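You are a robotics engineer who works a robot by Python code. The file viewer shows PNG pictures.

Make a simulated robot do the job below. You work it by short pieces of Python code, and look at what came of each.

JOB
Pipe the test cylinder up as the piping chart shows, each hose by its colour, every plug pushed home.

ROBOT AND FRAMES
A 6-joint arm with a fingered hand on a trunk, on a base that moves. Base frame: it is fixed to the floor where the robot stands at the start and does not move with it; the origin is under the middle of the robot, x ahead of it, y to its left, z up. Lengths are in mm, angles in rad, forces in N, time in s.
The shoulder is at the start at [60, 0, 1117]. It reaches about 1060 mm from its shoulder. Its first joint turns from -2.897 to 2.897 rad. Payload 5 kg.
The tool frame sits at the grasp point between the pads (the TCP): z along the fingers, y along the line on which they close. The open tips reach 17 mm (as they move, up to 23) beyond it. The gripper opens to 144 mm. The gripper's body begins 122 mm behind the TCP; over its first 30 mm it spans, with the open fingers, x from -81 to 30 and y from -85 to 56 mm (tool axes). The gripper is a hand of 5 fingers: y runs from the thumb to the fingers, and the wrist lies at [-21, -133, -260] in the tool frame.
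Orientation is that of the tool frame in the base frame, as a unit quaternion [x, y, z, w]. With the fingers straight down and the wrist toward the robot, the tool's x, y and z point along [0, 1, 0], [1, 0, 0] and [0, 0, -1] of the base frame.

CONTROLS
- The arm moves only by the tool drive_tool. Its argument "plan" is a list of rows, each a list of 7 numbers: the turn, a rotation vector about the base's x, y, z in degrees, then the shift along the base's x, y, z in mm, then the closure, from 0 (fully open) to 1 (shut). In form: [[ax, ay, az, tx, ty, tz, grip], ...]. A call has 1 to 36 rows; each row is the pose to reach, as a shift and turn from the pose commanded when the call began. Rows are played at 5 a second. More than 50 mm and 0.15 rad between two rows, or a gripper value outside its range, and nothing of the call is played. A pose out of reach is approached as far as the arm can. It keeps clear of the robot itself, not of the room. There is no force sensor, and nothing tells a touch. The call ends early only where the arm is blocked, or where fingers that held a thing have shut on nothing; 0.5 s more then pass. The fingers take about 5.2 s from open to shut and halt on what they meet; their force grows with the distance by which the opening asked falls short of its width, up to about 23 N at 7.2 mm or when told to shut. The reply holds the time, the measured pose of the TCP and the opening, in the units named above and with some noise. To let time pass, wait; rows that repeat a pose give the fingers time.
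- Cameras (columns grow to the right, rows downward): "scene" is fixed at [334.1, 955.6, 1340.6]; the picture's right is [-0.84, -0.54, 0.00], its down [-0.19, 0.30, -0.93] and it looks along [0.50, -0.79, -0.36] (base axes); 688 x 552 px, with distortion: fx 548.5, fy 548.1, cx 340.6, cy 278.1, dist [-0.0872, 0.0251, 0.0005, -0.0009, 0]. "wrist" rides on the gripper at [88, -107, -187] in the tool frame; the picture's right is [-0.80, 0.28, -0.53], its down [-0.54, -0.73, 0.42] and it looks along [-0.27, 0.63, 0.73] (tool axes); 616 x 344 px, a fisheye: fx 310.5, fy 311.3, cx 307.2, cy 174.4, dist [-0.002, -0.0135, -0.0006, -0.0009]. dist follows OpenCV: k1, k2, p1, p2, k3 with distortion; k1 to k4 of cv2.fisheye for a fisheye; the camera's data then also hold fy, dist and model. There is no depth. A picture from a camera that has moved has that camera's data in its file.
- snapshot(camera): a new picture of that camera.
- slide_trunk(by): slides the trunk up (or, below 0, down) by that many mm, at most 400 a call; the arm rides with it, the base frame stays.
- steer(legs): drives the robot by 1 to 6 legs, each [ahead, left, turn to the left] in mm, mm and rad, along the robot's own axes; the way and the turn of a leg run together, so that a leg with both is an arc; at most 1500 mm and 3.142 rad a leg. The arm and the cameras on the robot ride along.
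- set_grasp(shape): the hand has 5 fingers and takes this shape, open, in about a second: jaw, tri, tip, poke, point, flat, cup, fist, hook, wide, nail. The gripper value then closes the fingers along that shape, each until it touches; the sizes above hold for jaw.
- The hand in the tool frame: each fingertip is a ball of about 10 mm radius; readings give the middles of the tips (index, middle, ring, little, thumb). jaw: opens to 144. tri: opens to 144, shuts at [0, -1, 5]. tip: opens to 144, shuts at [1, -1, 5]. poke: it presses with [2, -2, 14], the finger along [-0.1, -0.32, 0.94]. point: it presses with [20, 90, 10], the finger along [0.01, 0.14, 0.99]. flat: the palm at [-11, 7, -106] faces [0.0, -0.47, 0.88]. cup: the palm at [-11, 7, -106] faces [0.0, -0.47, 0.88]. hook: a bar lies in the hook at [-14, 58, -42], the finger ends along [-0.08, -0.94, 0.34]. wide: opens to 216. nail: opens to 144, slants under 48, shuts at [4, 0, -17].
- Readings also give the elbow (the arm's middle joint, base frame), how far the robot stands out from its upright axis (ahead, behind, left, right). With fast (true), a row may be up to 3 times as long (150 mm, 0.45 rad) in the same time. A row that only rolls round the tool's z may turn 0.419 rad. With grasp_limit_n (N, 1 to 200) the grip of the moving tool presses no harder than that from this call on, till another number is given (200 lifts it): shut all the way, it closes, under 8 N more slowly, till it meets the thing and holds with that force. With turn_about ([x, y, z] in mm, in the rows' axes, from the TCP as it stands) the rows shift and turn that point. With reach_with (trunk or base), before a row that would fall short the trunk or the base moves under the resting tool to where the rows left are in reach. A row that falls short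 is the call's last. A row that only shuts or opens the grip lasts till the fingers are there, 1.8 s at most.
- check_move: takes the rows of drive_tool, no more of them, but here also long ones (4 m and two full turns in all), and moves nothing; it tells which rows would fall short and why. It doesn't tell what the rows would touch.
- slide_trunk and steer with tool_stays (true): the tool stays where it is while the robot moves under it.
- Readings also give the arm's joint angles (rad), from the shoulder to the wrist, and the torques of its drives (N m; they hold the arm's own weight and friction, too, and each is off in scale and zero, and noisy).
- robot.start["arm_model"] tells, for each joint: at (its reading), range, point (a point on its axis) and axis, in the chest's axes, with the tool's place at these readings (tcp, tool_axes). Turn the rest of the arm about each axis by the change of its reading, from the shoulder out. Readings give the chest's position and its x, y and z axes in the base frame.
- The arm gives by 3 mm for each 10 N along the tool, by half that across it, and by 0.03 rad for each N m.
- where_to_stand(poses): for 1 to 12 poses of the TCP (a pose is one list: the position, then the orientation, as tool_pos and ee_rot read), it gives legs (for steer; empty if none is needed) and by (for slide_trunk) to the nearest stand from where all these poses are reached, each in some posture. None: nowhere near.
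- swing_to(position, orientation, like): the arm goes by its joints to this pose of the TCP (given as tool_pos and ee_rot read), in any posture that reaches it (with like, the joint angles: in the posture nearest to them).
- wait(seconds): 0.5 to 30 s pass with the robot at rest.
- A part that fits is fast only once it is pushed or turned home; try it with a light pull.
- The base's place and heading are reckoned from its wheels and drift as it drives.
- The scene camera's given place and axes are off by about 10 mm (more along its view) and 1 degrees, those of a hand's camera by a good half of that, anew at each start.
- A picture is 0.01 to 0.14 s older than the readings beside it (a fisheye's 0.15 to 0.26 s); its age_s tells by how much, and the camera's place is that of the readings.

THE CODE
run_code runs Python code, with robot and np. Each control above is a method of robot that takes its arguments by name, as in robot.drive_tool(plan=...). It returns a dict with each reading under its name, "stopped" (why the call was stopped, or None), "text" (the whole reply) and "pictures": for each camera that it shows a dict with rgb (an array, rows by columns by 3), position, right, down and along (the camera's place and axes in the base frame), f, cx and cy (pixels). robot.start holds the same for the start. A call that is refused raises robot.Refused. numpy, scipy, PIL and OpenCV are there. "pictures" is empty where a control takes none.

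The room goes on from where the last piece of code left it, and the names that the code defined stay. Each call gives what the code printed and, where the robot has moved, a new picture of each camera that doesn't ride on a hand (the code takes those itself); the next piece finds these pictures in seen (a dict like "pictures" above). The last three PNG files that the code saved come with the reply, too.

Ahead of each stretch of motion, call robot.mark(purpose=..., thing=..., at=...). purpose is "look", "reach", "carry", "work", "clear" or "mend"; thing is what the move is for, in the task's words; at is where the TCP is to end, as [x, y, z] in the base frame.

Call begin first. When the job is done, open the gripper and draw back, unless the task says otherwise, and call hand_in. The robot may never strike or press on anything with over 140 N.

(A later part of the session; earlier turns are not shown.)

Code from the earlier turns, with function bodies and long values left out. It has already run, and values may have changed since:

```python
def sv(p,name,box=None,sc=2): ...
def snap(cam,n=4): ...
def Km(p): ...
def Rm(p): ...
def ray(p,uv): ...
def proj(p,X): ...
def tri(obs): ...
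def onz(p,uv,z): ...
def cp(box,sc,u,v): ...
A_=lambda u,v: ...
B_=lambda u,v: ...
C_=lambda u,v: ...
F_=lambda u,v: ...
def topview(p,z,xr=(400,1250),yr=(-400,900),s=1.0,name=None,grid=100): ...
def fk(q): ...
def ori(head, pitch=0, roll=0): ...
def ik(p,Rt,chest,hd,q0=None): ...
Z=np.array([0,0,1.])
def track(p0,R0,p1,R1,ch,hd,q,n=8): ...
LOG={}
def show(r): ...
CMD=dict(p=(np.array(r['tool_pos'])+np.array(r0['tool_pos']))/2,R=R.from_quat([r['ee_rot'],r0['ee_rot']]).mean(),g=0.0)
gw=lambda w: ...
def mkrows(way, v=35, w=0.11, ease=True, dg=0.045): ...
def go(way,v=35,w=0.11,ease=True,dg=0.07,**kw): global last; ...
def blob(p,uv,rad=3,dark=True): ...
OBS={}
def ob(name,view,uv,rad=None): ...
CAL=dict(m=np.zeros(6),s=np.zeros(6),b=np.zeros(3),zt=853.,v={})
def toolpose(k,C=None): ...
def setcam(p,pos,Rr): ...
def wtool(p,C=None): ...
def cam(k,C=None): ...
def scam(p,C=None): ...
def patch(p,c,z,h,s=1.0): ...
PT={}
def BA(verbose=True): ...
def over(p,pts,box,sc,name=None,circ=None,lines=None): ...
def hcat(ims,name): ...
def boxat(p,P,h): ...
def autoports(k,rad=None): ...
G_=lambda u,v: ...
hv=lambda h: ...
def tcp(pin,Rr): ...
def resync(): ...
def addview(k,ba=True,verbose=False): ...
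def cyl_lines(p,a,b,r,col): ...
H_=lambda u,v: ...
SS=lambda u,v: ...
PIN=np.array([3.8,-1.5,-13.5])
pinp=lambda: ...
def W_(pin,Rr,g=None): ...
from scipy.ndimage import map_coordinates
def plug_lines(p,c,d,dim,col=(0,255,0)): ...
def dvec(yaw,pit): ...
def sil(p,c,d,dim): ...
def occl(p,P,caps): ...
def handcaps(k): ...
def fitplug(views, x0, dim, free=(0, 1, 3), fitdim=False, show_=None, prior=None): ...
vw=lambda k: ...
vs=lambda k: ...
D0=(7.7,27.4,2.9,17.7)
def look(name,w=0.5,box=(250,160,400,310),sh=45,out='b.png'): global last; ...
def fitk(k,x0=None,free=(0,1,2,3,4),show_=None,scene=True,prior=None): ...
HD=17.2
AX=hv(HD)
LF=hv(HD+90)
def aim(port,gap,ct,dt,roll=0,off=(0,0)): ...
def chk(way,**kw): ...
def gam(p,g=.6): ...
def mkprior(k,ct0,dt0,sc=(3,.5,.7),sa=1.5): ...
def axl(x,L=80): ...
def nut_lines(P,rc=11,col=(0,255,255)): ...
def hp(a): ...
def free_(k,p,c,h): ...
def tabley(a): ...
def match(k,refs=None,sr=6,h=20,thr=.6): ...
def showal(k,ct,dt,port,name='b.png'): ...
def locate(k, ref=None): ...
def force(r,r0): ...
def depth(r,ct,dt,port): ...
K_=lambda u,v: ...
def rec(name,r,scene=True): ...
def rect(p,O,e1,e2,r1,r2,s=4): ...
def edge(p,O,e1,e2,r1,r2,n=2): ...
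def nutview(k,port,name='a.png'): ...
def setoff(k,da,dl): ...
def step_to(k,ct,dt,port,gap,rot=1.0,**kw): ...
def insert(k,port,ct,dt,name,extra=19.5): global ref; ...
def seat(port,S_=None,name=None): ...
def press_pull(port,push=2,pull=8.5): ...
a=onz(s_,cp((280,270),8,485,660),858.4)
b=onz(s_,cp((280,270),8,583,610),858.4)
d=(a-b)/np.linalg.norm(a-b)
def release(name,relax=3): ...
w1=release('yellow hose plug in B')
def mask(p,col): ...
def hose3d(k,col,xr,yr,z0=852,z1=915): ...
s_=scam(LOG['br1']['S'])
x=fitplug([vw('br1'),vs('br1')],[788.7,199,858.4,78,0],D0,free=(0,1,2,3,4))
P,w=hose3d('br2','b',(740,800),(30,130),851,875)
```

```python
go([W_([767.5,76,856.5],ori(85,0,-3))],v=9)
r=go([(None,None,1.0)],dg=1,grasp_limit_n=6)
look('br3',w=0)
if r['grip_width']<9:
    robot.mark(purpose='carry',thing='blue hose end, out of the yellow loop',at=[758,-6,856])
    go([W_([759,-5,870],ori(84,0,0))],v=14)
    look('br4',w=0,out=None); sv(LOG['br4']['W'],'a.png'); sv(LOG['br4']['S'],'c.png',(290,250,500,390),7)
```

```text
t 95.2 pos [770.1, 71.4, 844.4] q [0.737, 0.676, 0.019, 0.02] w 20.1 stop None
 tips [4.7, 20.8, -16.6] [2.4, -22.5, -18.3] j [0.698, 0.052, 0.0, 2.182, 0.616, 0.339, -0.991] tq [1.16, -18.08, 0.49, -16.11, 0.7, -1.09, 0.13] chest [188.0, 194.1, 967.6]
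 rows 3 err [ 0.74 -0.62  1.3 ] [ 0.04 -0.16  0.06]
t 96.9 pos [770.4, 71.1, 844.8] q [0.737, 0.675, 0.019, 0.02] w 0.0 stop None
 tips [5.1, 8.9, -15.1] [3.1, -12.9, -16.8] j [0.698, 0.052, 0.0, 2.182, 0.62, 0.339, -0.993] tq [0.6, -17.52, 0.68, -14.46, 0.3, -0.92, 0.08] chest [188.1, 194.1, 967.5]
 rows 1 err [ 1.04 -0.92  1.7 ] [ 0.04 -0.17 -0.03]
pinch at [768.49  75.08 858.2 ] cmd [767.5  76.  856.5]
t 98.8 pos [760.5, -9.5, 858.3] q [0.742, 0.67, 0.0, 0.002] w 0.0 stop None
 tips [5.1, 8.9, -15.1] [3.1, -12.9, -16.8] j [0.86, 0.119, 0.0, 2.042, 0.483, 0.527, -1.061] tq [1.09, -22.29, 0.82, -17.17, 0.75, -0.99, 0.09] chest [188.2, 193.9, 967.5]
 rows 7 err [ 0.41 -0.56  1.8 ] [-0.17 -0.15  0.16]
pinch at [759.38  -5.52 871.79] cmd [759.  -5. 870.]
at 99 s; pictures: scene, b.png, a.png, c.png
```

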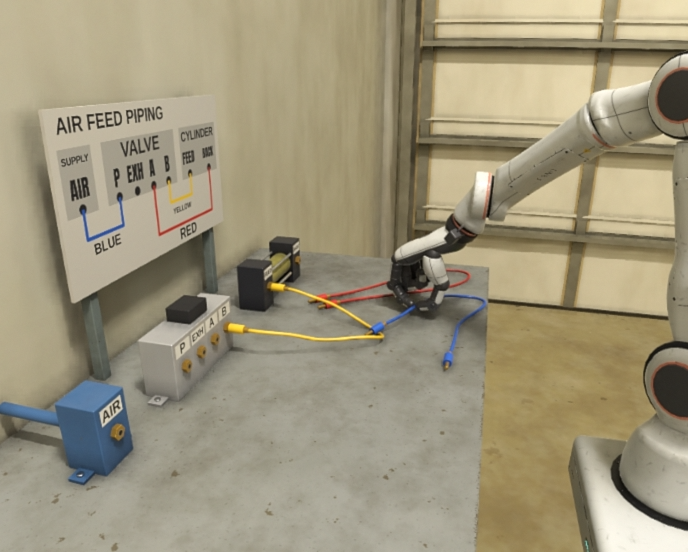

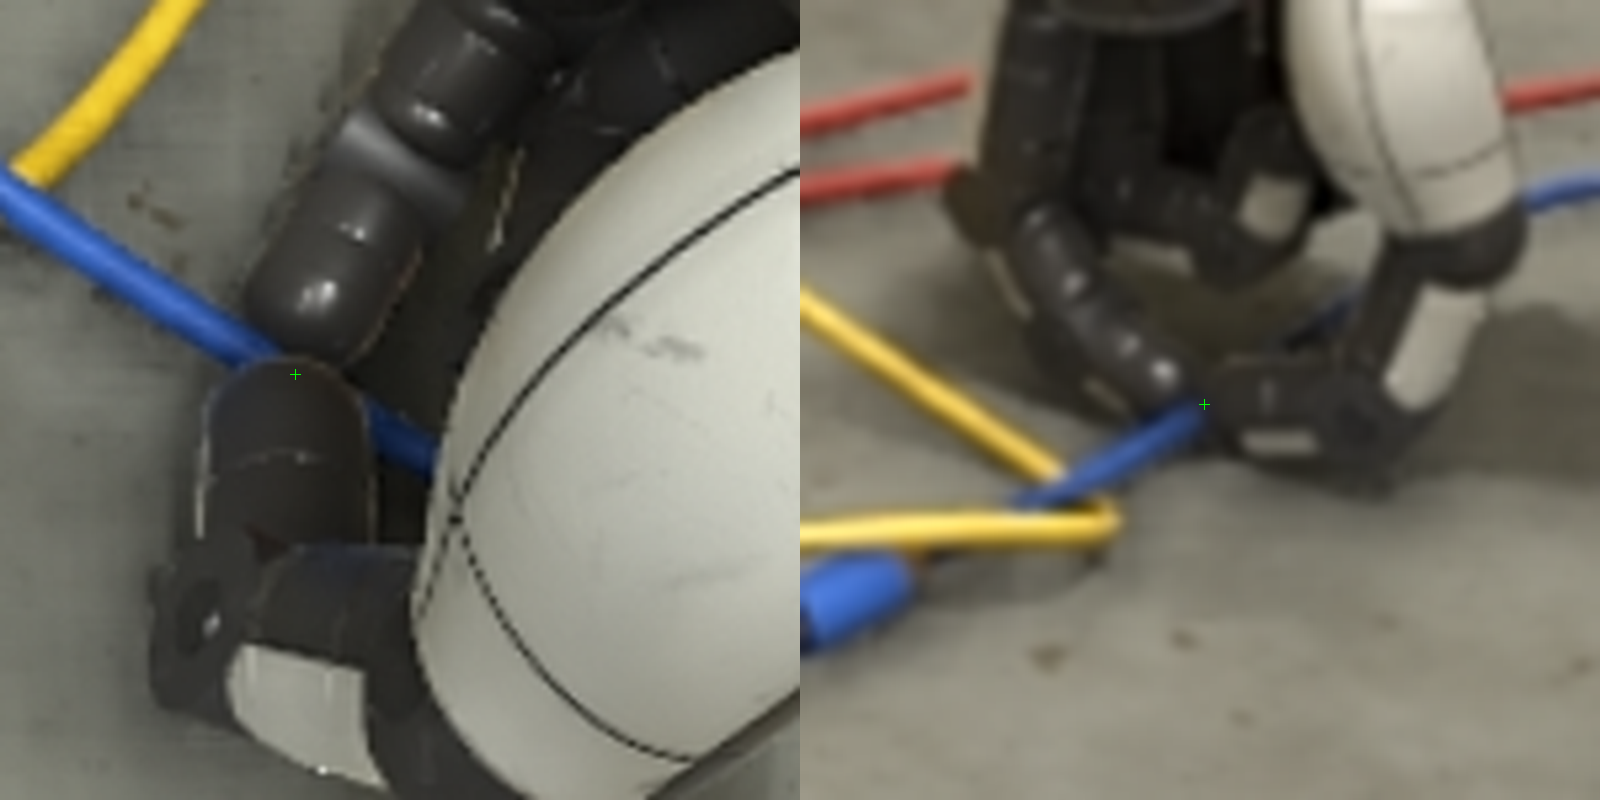

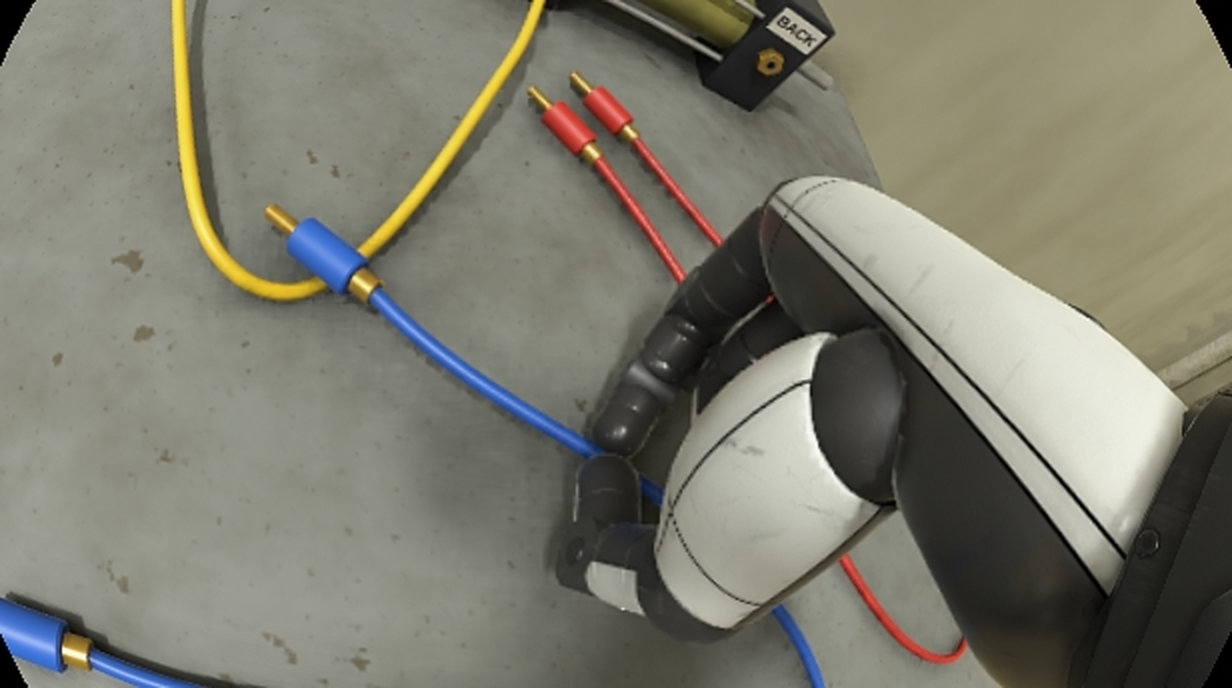

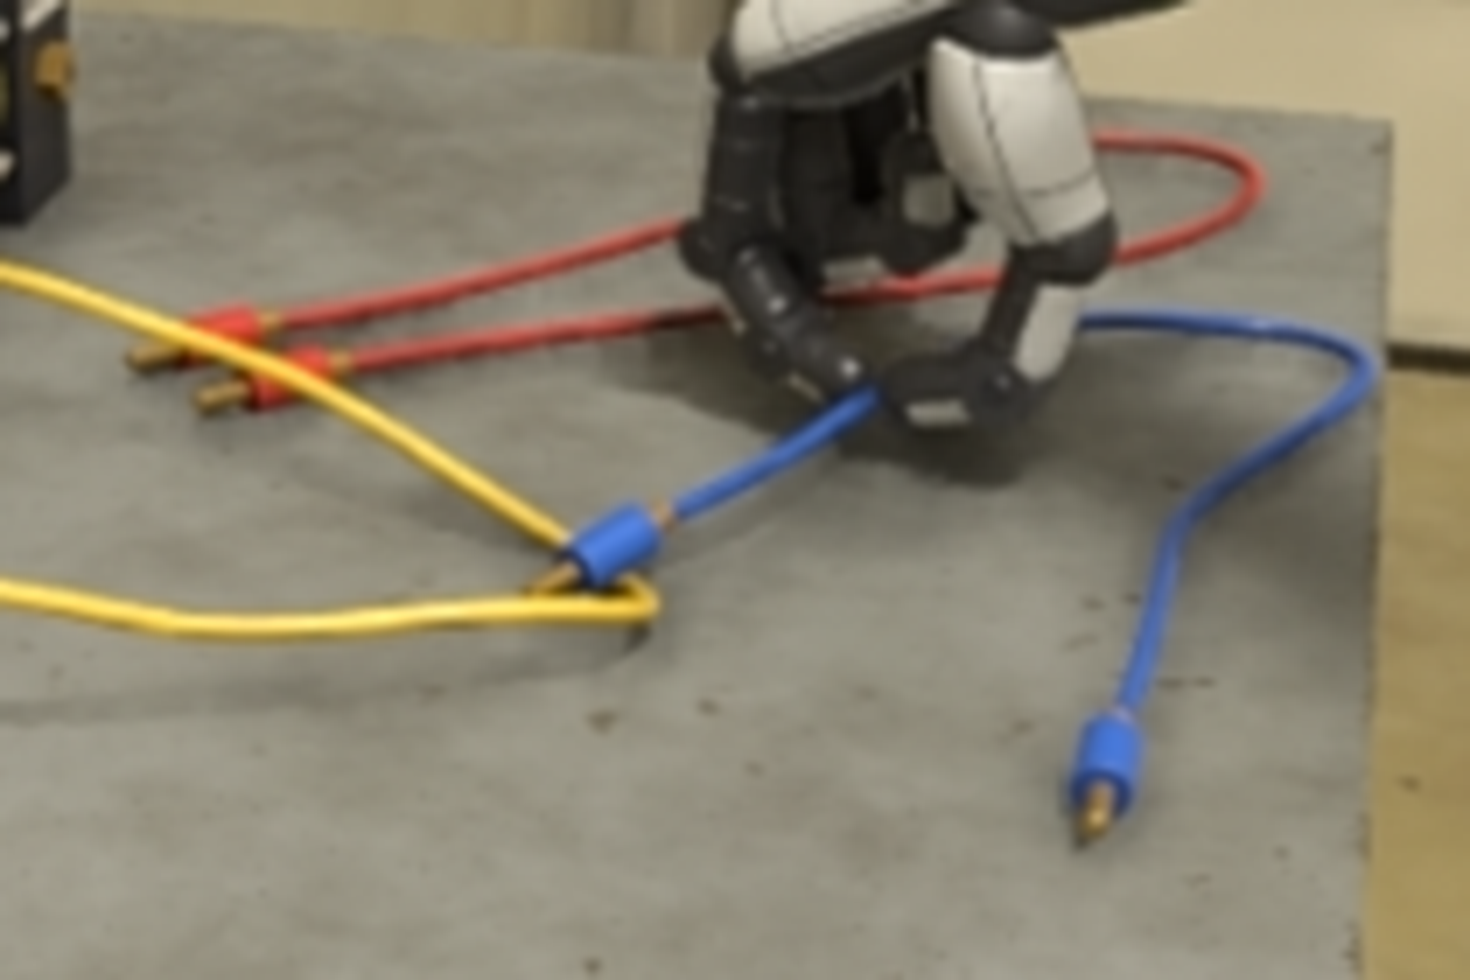

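```python
go([W_([757,-30,870],ori(88,0,0)),W_([755,-44,860],ori(96,0,-3))],v=14)
robot.mark(purpose='clear',thing='blue hose',at=[755,-40,880])
go([(None,None,gw(25))],dg=1); go([(None,None,None)])
rec('br5',last); sv(LOG['br5']['W'],'a.png'); sv(LOG['br5']['S'],'c.png',(290,250,500,390),7)
```

```text
t 100.2 pos [759.5, -45.9, 847.4] q [0.667, 0.744, 0.021, 0.019] w 0.0 stop None
 tips [5.1, 8.9, -15.1] [3.1, -12.9, -16.8] j [0.995, 0.218, 0.0, 1.963, 0.712, 0.723, -1.637] tq [0.4, -23.31, 1.4, -15.69, 1.6, 0.23, 0.16] chest [189.3, 193.2, 968.1]
 rows 4 err [1.91 1.65 0.8 ] [ 0.01 -0.25  0.25]
t 101.5 pos [759.2, -45.4, 847.1] q [0.667, 0.744, 0.02, 0.018] w 26.0 stop None
 tips [3.1, 22.8, -15.8] [3.5, -24.5, -18.1] j [0.995, 0.218, 0.0, 1.965, 0.712, 0.721, -1.635] tq [0.34, -23.76, 0.79, -16.47, 1.4, 0.19, 0.03] chest [189.3, 193.2, 968.1]
 rows 1 err [1.61 2.15 0.5 ] [ 0.   -0.09  0.25]
t 101.8 pos [759.2, -45.4, 847.1] q [0.667, 0.744, 0.02, 0.018] w 26.0 stop None
 tips [3.1, 22.8, -15.8] [3.5, -24.5, -18.1] j [0.995, 0.218, 0.0, 1.967, 0.712, 0.721, -1.635] tq [-0.04, -23.39, 0.7, -15.87, 1.57, 0.26, 0.16] chest [189.3, 193.2, 968.1]
 rows 1 err [1.61 2.15 0.5 ] [ 0.   -0.09  0.25]
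at 102 s; pictures: scene, a.png, c.png
```

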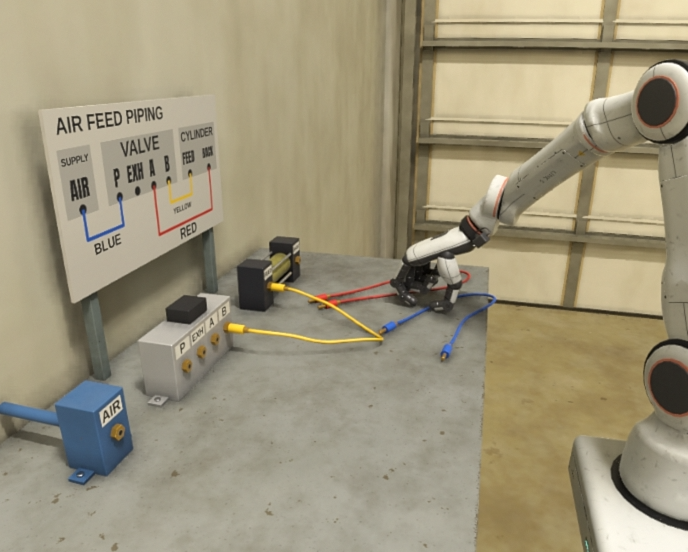

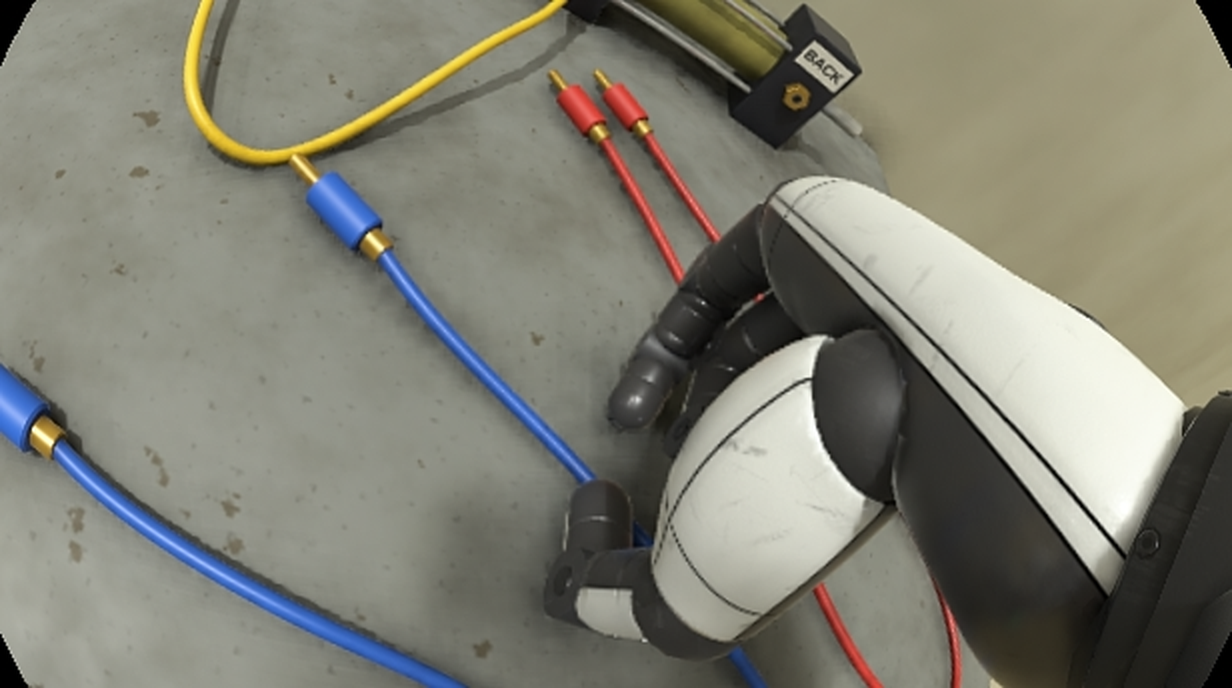

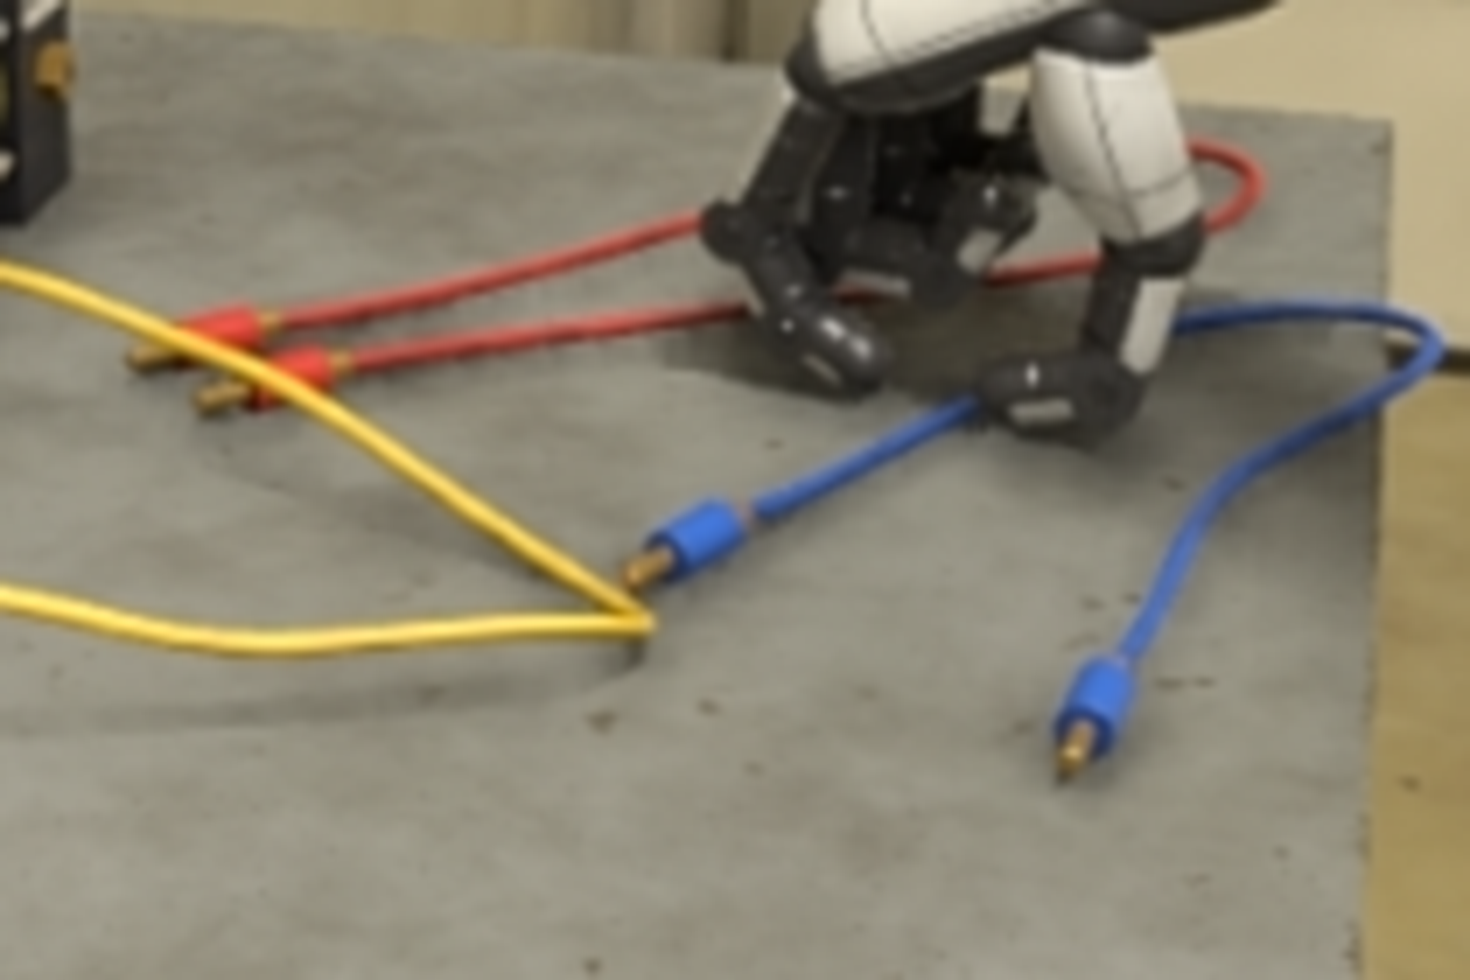

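```python
OBS['BACK']['br5']=blob(LOG['br5']['W'],proj(cam('br5'),PT['BACK']),2.8); print(match('br5')); BA(False); print(CAL['m'],CAL['v']['br5'],{n:PT[n] for n in ('AIR','P','A','B','BACK')})
c=cam('br5')
def fit2(k,tip,cen,**kw):
    c=cam(k); a=onz(c,tip,858.4); b=onz(c,cen,858.4); d=a-b
    return fitplug([vw(k),vs(k)],[*b,np.degrees(np.arctan2(d[1],d[0])),0],D0,free=(0,1,2,3),**kw)
x=fit2('br5',F_(296,160),F_(345,211)); xr1=fit2('br5',F_(553,73),F_(582,110)); xr2=fit2('br5',F_(598,73),F_(626,107))
g=np.array([*x[:2],857.2])-2.5*hv(x[3]); Rg=ori(x[3]-3,10,-3)
robot.mark(purpose='reach',thing='blue hose plug',at=[float(v) for v in tcp(g,Rg).round()])
go([W_([755,-25,880],ori(93,2,-3)),W_(g+24*Z-8*hv(x[3]),Rg),W_(g+8*Z,Rg),W_(g,Rg)],v=22)
look('br6',w=0); x,ct,dt=fitk('br6',x0=x[:5],free=(0,1,2,3))
```

```text
8
[-4.07 -4.8  -6.65  1.82 -5.91 -5.16] [-0.28 -0.37  0.16  0.34 -0.75  0.  ] {'AIR': array([875.1 , 630.66, 899.82]), 'P': array([928.11, 461.12, 899.98]), 'A': array([956.95, 369.81, 899.87]), 'B': array([971.2 , 324.04, 899.93]), 'BACK': array([1087.19,  -45.17,  899.88])}
fit [769.17  89.93 859.2   82.73   0.     7.7   27.4    2.9   17.7 ] n [37, 41] rms 0.28
fit [930.79  56.62 858.2   66.85   0.     7.7   27.4    2.9   17.7 ] n [42, 40] rms 0.37
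fit [967.4   40.93 858.23  67.5    0.     7.7   27.4    2.9   17.7 ] n [43, 30] rms 0.39
t 104.0 pos [770.4, 86.5, 844.9] q [0.763, 0.64, 0.084, -0.036] w 26.0 stop None
 tips [3.1, 22.8, -15.8] [3.5, -24.5, -18.1] j [0.738, 0.066, 0.0, 2.187, 0.824, 0.426, -1.093] tq [0.34, -19.81, 0.8, -15.45, 0.94, -0.43, 0.03] chest [189.2, 193.5, 968.2]
 rows 9 err [-0.4   0.83  1.56] [ 0.05 -0.02 -0.01]
pinch at [768.47  88.26 858.76] cmd [768.85  87.45 857.2 ]
fit [764.18  92.43 862.94  81.54   0.     7.7   27.4    2.9   17.7 ] n [36, 36] rms 0.47
 in tool [  7.85  -6.25 -17.28] dir deg [-1.83  9.93] tip [ 38.77  -7.25 -11.86]
at 104 s; pictures: scene, b.png
```

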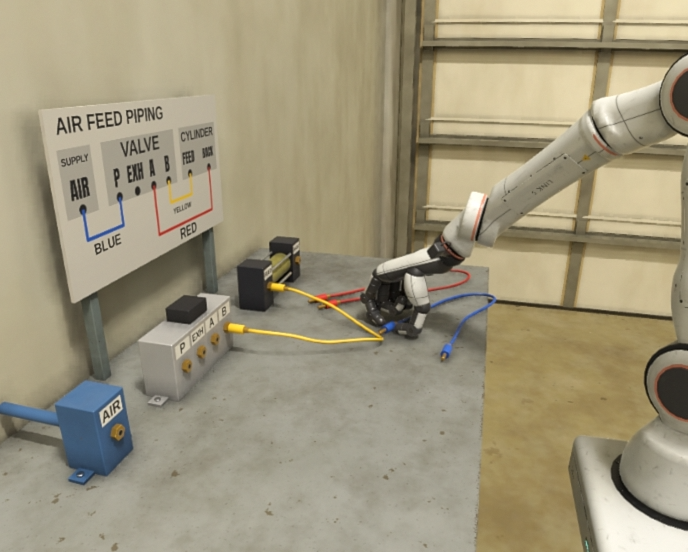

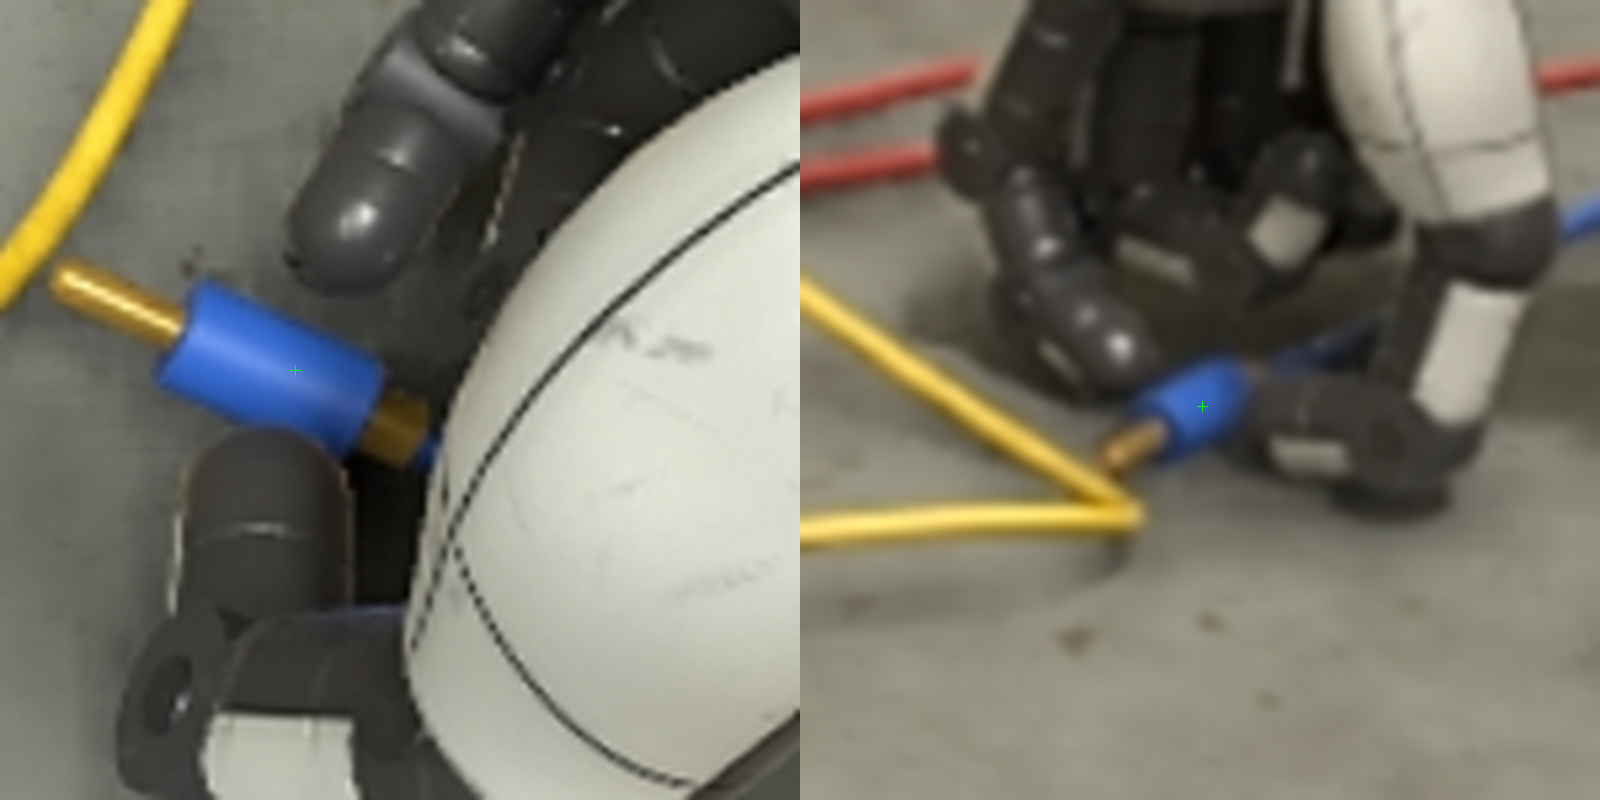

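```python
go([(CMD['p']-.7*Z,None,1.0)],dg=1,grasp_limit_n=5); go([(None,None,1.0)],dg=1)
print(last['grip_width'])
if last['grip_width']>12: last=robot.wait(seconds=.6); show(last)
robot.mark(purpose='carry',thing='blue hose plug to valve port P',at=[875,448,889])
go([(CMD['p']+[0,0,16],None,None)],v=8.1,grasp_limit_n=20)
look('br7'); locate('br7')
p,Rt=toolpose('br7'); x,ct,dt=fitk('br7',x0=[*(p+Rt.apply(PIN)),83,0],prior=mkprior('br7',np.array([6,-2.3,-13.3]),np.array([.98,-.08,.17]),sc=(3,.7,.7),sa=4),show_='a.png')
ct0,dt0=ct,dt; p,Rr=aim('P',14,ct0,dt0,35)
way=[([765,120,900],ori(80,5,5),None),([770,270,905],ori(62,5,15),None),([805,400,900],ori(35,8,27),None),(p,Rr,None)]
chk(way)
```

```text
t 105.5 pos [771.8, 86.0, 842.7] q [0.763, 0.64, 0.083, -0.036] w 11.1 stop None
 tips [4.3, 14.3, -15.8] [2.6, -19.2, -18.8] j [0.74, 0.066, 0.0, 2.187, 0.831, 0.424, -1.098] tq [-0.65, -18.49, 1.16, -14.99, 0.74, -0.54, -0.02] chest [189.1, 193.6, 968.1]
 rows 1 err [1.   0.33 0.06] [-0.03  0.07 -0.01]
t 106.0 pos [772.0, 85.9, 842.7] q [0.763, 0.64, 0.083, -0.036] w 9.8 stop None
 tips [5.0, 12.7, -15.5] [2.6, -19.2, -18.8] j [0.74, 0.066, 0.0, 2.187, 0.833, 0.424, -1.1] tq [-0.13, -18.18, 0.43, -14.31, 0.82, -0.37, -0.03] chest [189.1, 193.6, 968.1]
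 rows 1 err [1.2  0.23 0.06] [-0.03  0.07 -0.01]
9.8
t 107.0 pos [770.8, 85.7, 859.5] q [0.763, 0.64, 0.084, -0.036] w 7.9 stop None
 tips [4.2, 13.0, -14.5] [3.3, -18.2, -17.0] j [0.74, 0.04, 0.0, 2.175, 0.749, 0.452, -1.026] tq [-0.44, -19.82, 0.94, -16.48, 1.06, -0.42, -0.02] chest [189.3, 193.6, 968.1]
 rows 2 err [0.   0.03 0.86] [ 0.05 -0.02 -0.01]
t 107.5 pos [771.0, 86.7, 859.1] q [0.763, 0.64, 0.084, -0.035] w 7.9 stop None
 tips [4.2, 13.0, -14.5] [3.3, -18.2, -17.0] j [0.738, 0.038, 0.0, 2.175, 0.747, 0.452, -1.021] tq [-0.2, -18.74, 0.16, -17.36, 0.92, -0.49, 0.04] chest [189.2, 193.6, 968.1]
pinch at [769.05  88.48 872.95] cmd [768.85  87.45 872.5 ]
locate 32 [-0.01  0.5   0.21  1.35  0.24  1.21] 0.47
fit [768.28  91.21 873.45  82.51   0.75   7.7   27.4    2.9   17.7 ] n [37, 35] rms 0.41
 in tool [  5.91  -2.63 -13.47] dir deg [-2.71  9.16] tip [36.87 -4.11 -8.47]
[[ 0.69  0.01  0.    2.13  0.43  0.51 -0.72  0.  ]
 [ 0.57 -0.01  0.    2.05  0.02  0.65 -0.31  0.  ]
 [ 0.42 -0.    0.    2.02 -0.24  0.74  0.1   0.  ]
 [ 0.24  0.05  0.    1.95 -0.44  0.91  0.47  0.  ]
 [ 0.11  0.13  0.    1.84 -0.5   1.06  0.75  0.  ]
 [ 0.04  0.24  0.    1.71 -0.51  1.18  0.98  0.  ]
 [ 0.01  0.33  0.    1.59 -0.49  1.27  1.14  0.  ]
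 [ 0.    0.44 -0.    1.46 -0.46  1.34  1.25  0.  ]
 [ 0.01  0.54 -0.    1.32 -0.45  1.4   1.33  0.  ]]
17 every row is in reach
fingertips at the last pose, as now bent (base frame): [[886.0, 434.0, 893.0], [868.0, 405.0, 956.0], [844.0, 397.0, 963.0], [828.0, 392.0, 968.0], [879.0, 457.0, 913.0]]
at 107 s; pictures: scene, b.png, a.png
```

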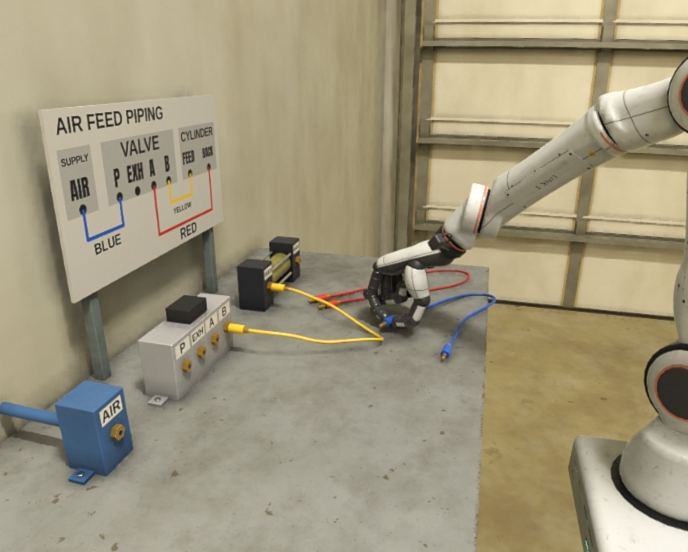

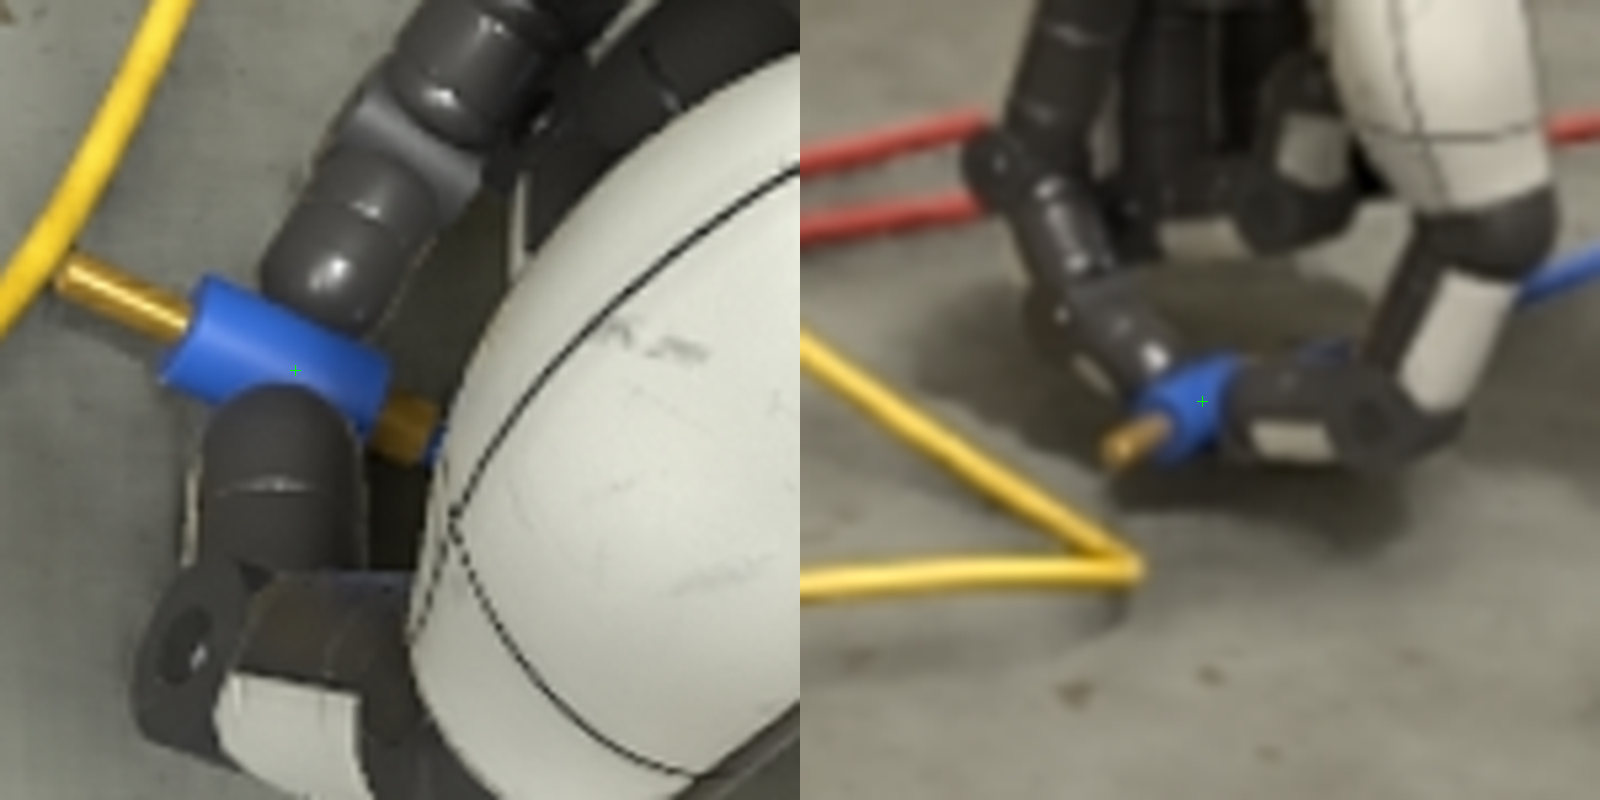

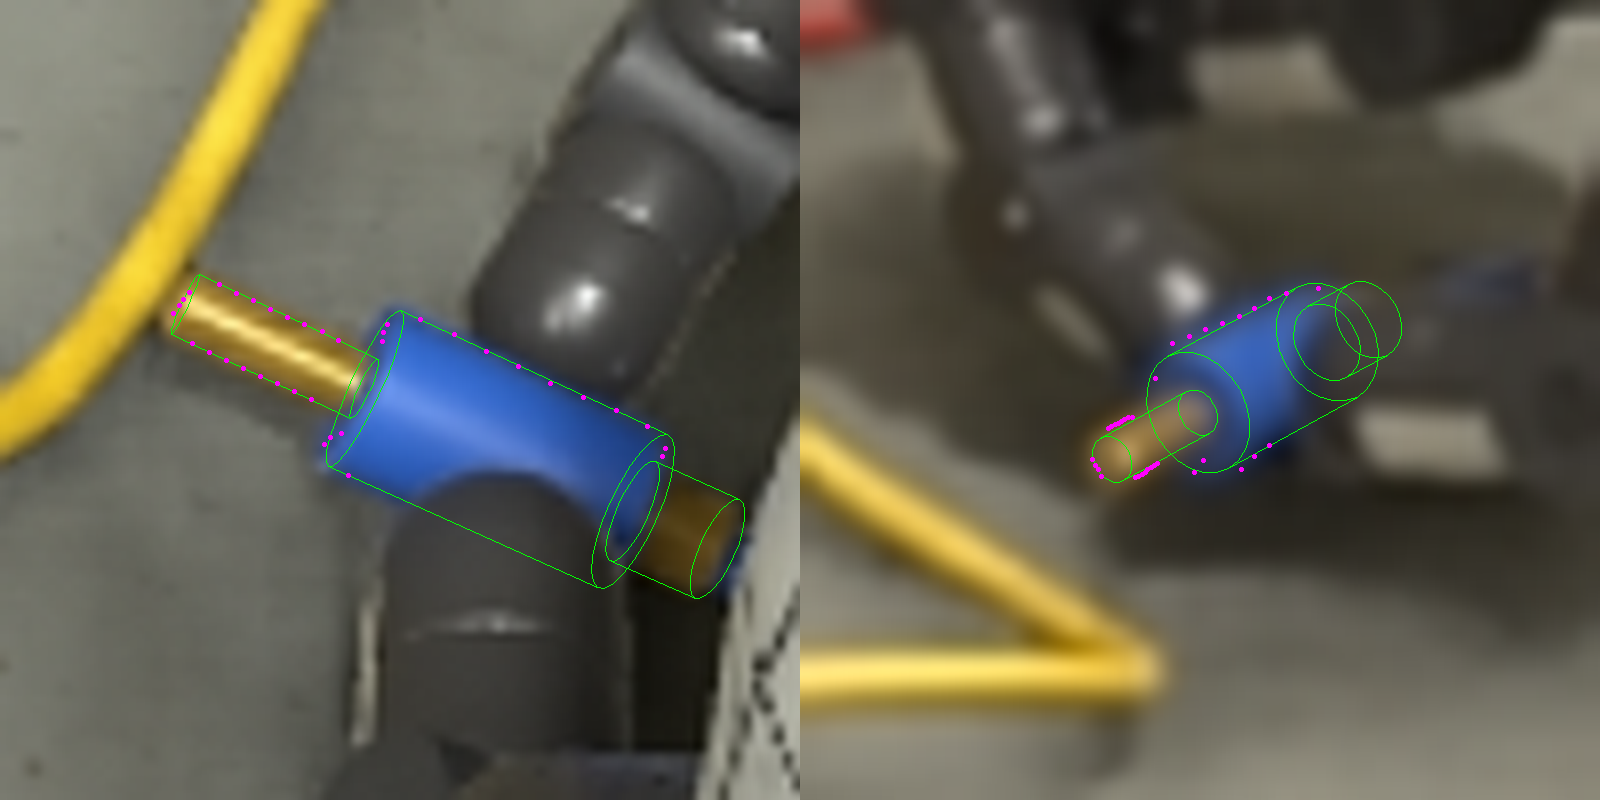

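```python
way=[([765,100,895],ori(80,8,3),None),([752,270,905],ori(64,6,15),None),([800,402,900],ori(36,8,27),None),(p,Rr,None)]
go(way,v=32)
look('br8',out=None); x,ct,dt=fitk('br8',x0=[*(PT['P']-45.4*AX),HD,0],prior=mkprior('br8',ct0,dt0,sa=4),show_='a.png'); e=showal('br8',ct,dt,'P'); nutview('br8','P','c.png')
print(edge(cam('br8'),PT['P']+9.5*Z,LF,AX,(-10,10),(2.5,4)))
```

```text
t 111.6 pos [880.3, 453.5, 887.9] q [0.947, 0.099, 0.022, -0.306] w 7.5 stop None
 tips [4.8, 12.8, -14.3] [4.4, -17.5, -18.5] j [0.007, 0.543, 0.0, 1.309, -0.447, 1.408, 1.321] tq [0.24, -30.48, 0.92, -16.77, -0.22, -0.53, 0.14] chest [189.0, 195.4, 968.1]
 rows 18 err [1.03 1.   0.97] [-0.1   0.05  0.37]
t 112.2 pos [880.6, 453.7, 887.7] q [0.947, 0.094, 0.024, -0.306] w 7.2 stop None
 tips [4.8, 12.8, -14.3] [4.7, -18.4, -19.1] j [0.007, 0.543, 0.0, 1.309, -0.449, 1.41, 1.33] tq [-0.16, -30.91, 1.26, -16.91, -0.18, -0.41, 0.05] chest [189.1, 195.4, 968.1]
pinch at [884.21 447.62 899.9 ] cmd [882.89 446.43 899.14]
fit [886.6  449.66 899.31  15.93  -1.1    7.7   27.4    2.9   17.7 ] n [37, 28] rms 0.44
 in tool [  6.42  -2.32 -11.86] dir deg [-1.26  9.42] tip [37.38 -3.01 -6.72]
tip-port: along -11.7 left 0.6 up -1.3; yaw -1.3 pitch -1.1
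[(-5.6, 177), (4.8, 111)]
at 113 s; pictures: scene, a.png, b.png, c.png
```

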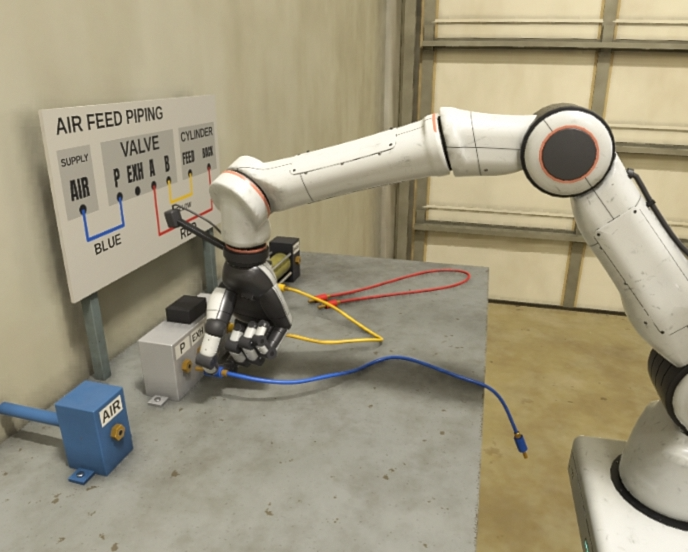

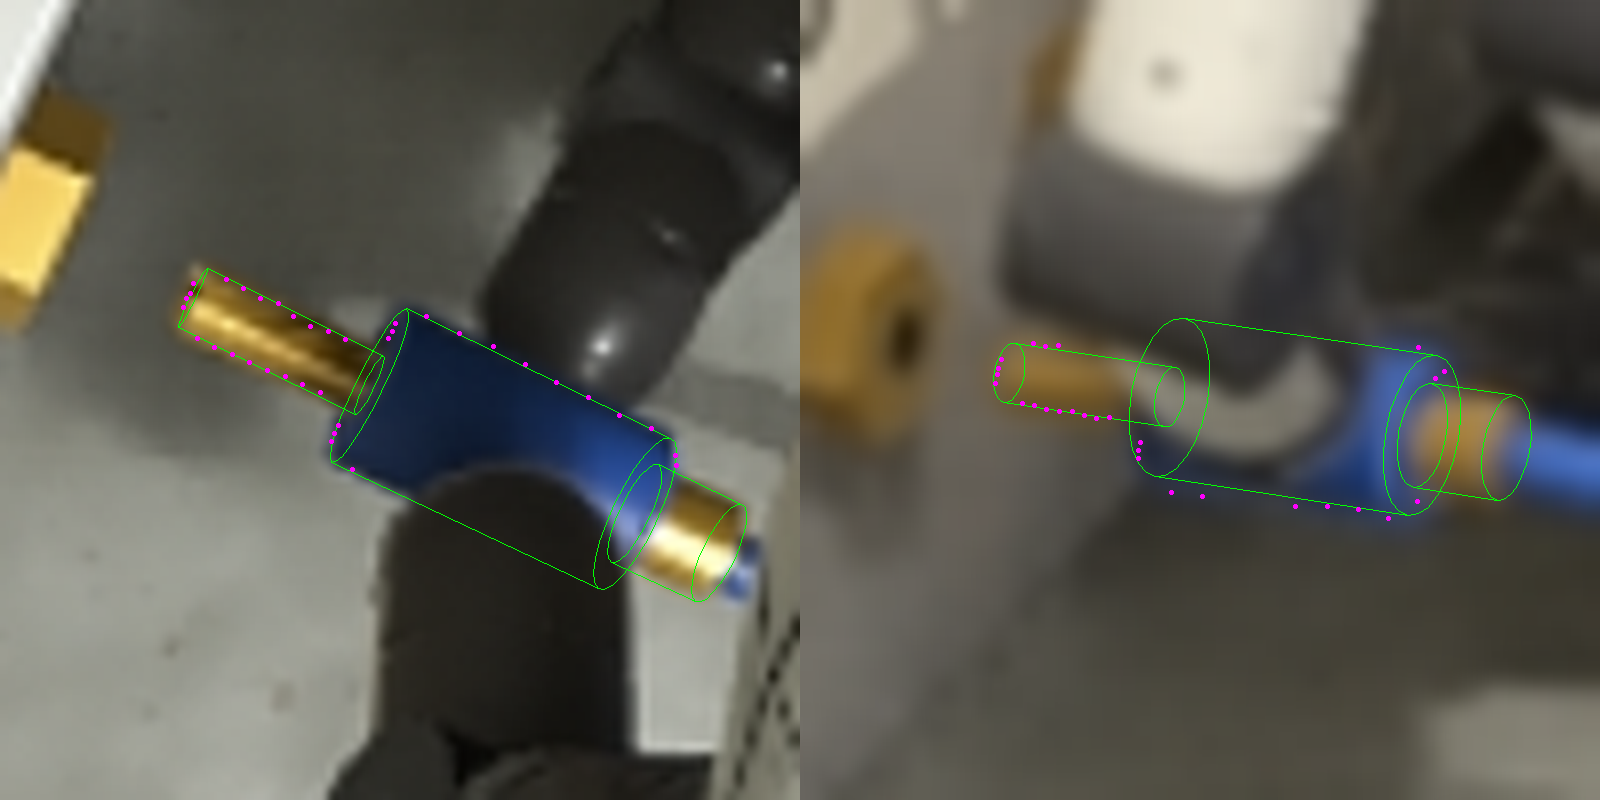

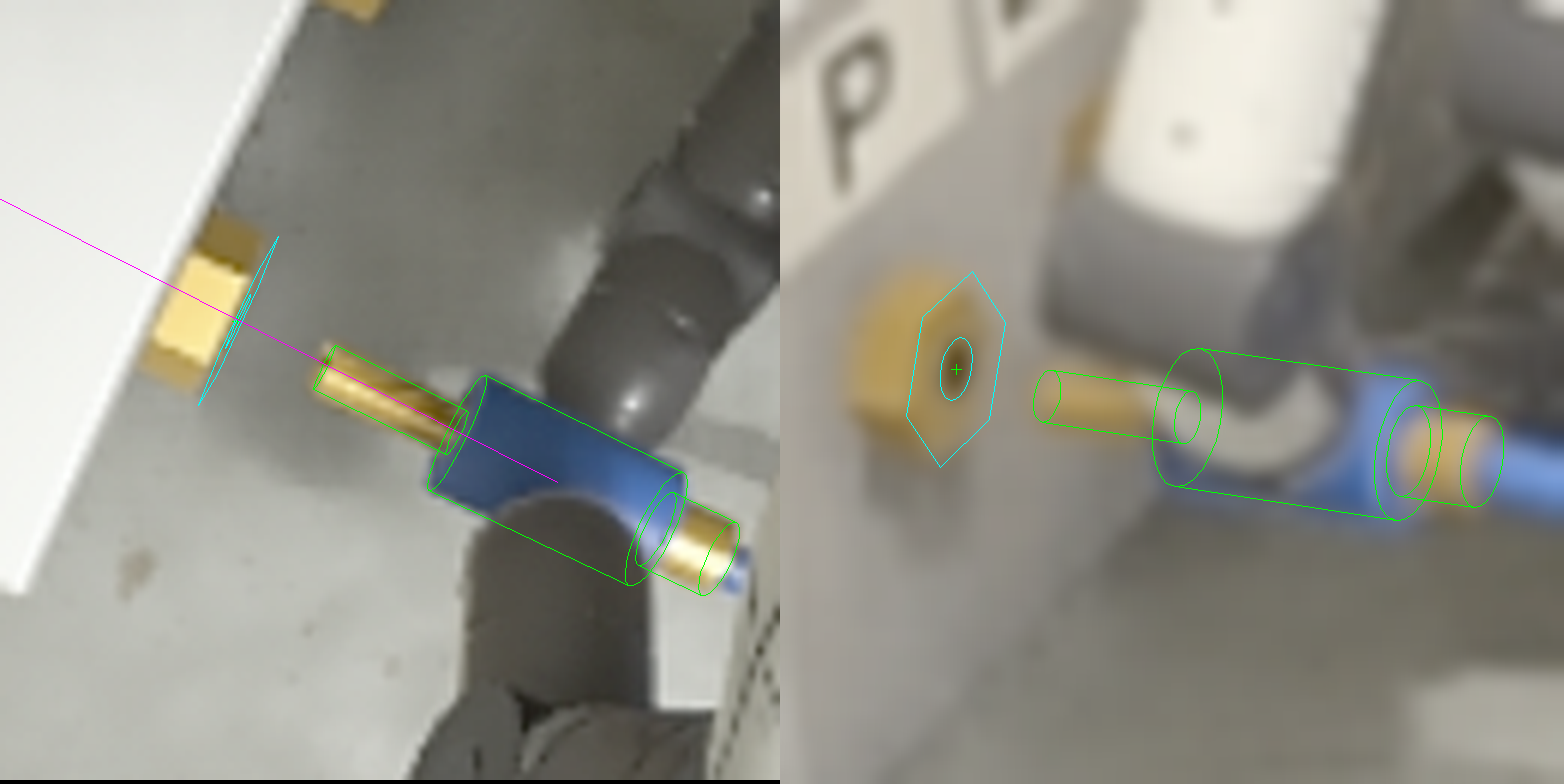

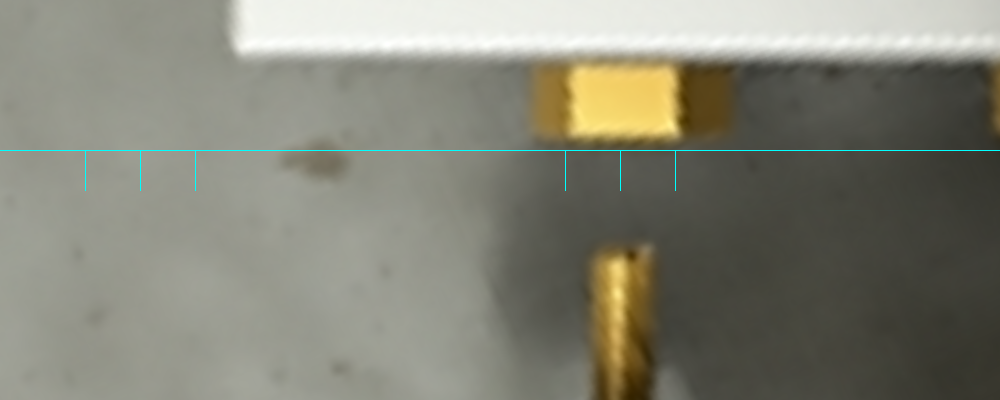

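```python
setoff('br8',.6,-.45); x,ct,dt=fitk('br8',x0=x[:5],prior=mkprior('br8',ct,dt,sa=4)); e=showal('br8',ct,dt,'P'); ct0,dt0=ct,dt
ok=insert('br8','P',ct,dt,'blue hose plug, pushed home in P',extra=21)
look('br9',w=0,out='c.png')
if ok: seat('P',name='a.png')
```

```text
fit [885.94 449.89 899.35  15.97  -0.6    7.7   27.4    2.9   17.7 ] n [37, 27] rms 0.37
 in tool [  6.46  -2.32 -11.9 ] dir deg [-1.57  9.03] tip [37.46 -3.18 -6.97]
tip-port: along -12.2 left 1.1 up -1.0; yaw -1.2 pitch -0.6
t 115.0 pos [890.5, 453.4, 889.7] q [0.947, 0.094, 0.024, -0.306] w 7.2 stop None
 tips [4.8, 12.8, -14.3] [4.7, -18.4, -19.1] j [0.01, 0.569, 0.0, 1.265, -0.457, 1.433, 1.316] tq [0.84, -31.05, 0.62, -16.73, -0.36, -0.26, 0.08] chest [189.1, 195.4, 968.1]
 rows 3 err [ 1.16 -1.09  1.81] [-0.07  0.01 -0.24]
F [-1.17 -1.01  0.53] dep [-2.84 -2.14  1.04]
t 116.3 pos [893.9, 457.8, 886.7] q [0.947, 0.094, 0.024, -0.305] w 7.6 stop None
 tips [3.7, 12.7, -15.4] [3.3, -16.7, -18.3] j [0.005, 0.585, 0.0, 1.244, -0.459, 1.44, 1.319] tq [0.77, -31.69, 1.05, -18.52, -0.22, -1.05, 0.27] chest [188.8, 195.3, 968.1]
 rows 4 err [-0.38 -0.47 -0.15] [-0.18 -0.   -0.24]
F [ 2.82 -0.65  1.33] dep [ 1.71  1.07 -1.96]
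t 118.0 pos [909.2, 462.8, 888.4] q [0.947, 0.093, 0.024, -0.306] w 6.6 stop None
 tips [3.7, 12.7, -15.4] [-0.7, -16.3, -18.7] j [0.007, 0.646, 0.0, 1.148, -0.476, 1.485, 1.302] tq [-0.79, -33.04, 0.64, -20.85, 0.22, -3.3, 0.57] chest [188.3, 195.1, 967.4]
 rows 7 err [-5.15 -1.68  1.55] [-0.06  0.04 -0.35]
F [15.22  1.5  -0.75] dep [17.8   1.24 -0.28]
pinch at [912.81 456.72 900.61] cmd [917.97 458.41 899.05]
at 118 s; pictures: scene, b.png, c.png, a.png
```

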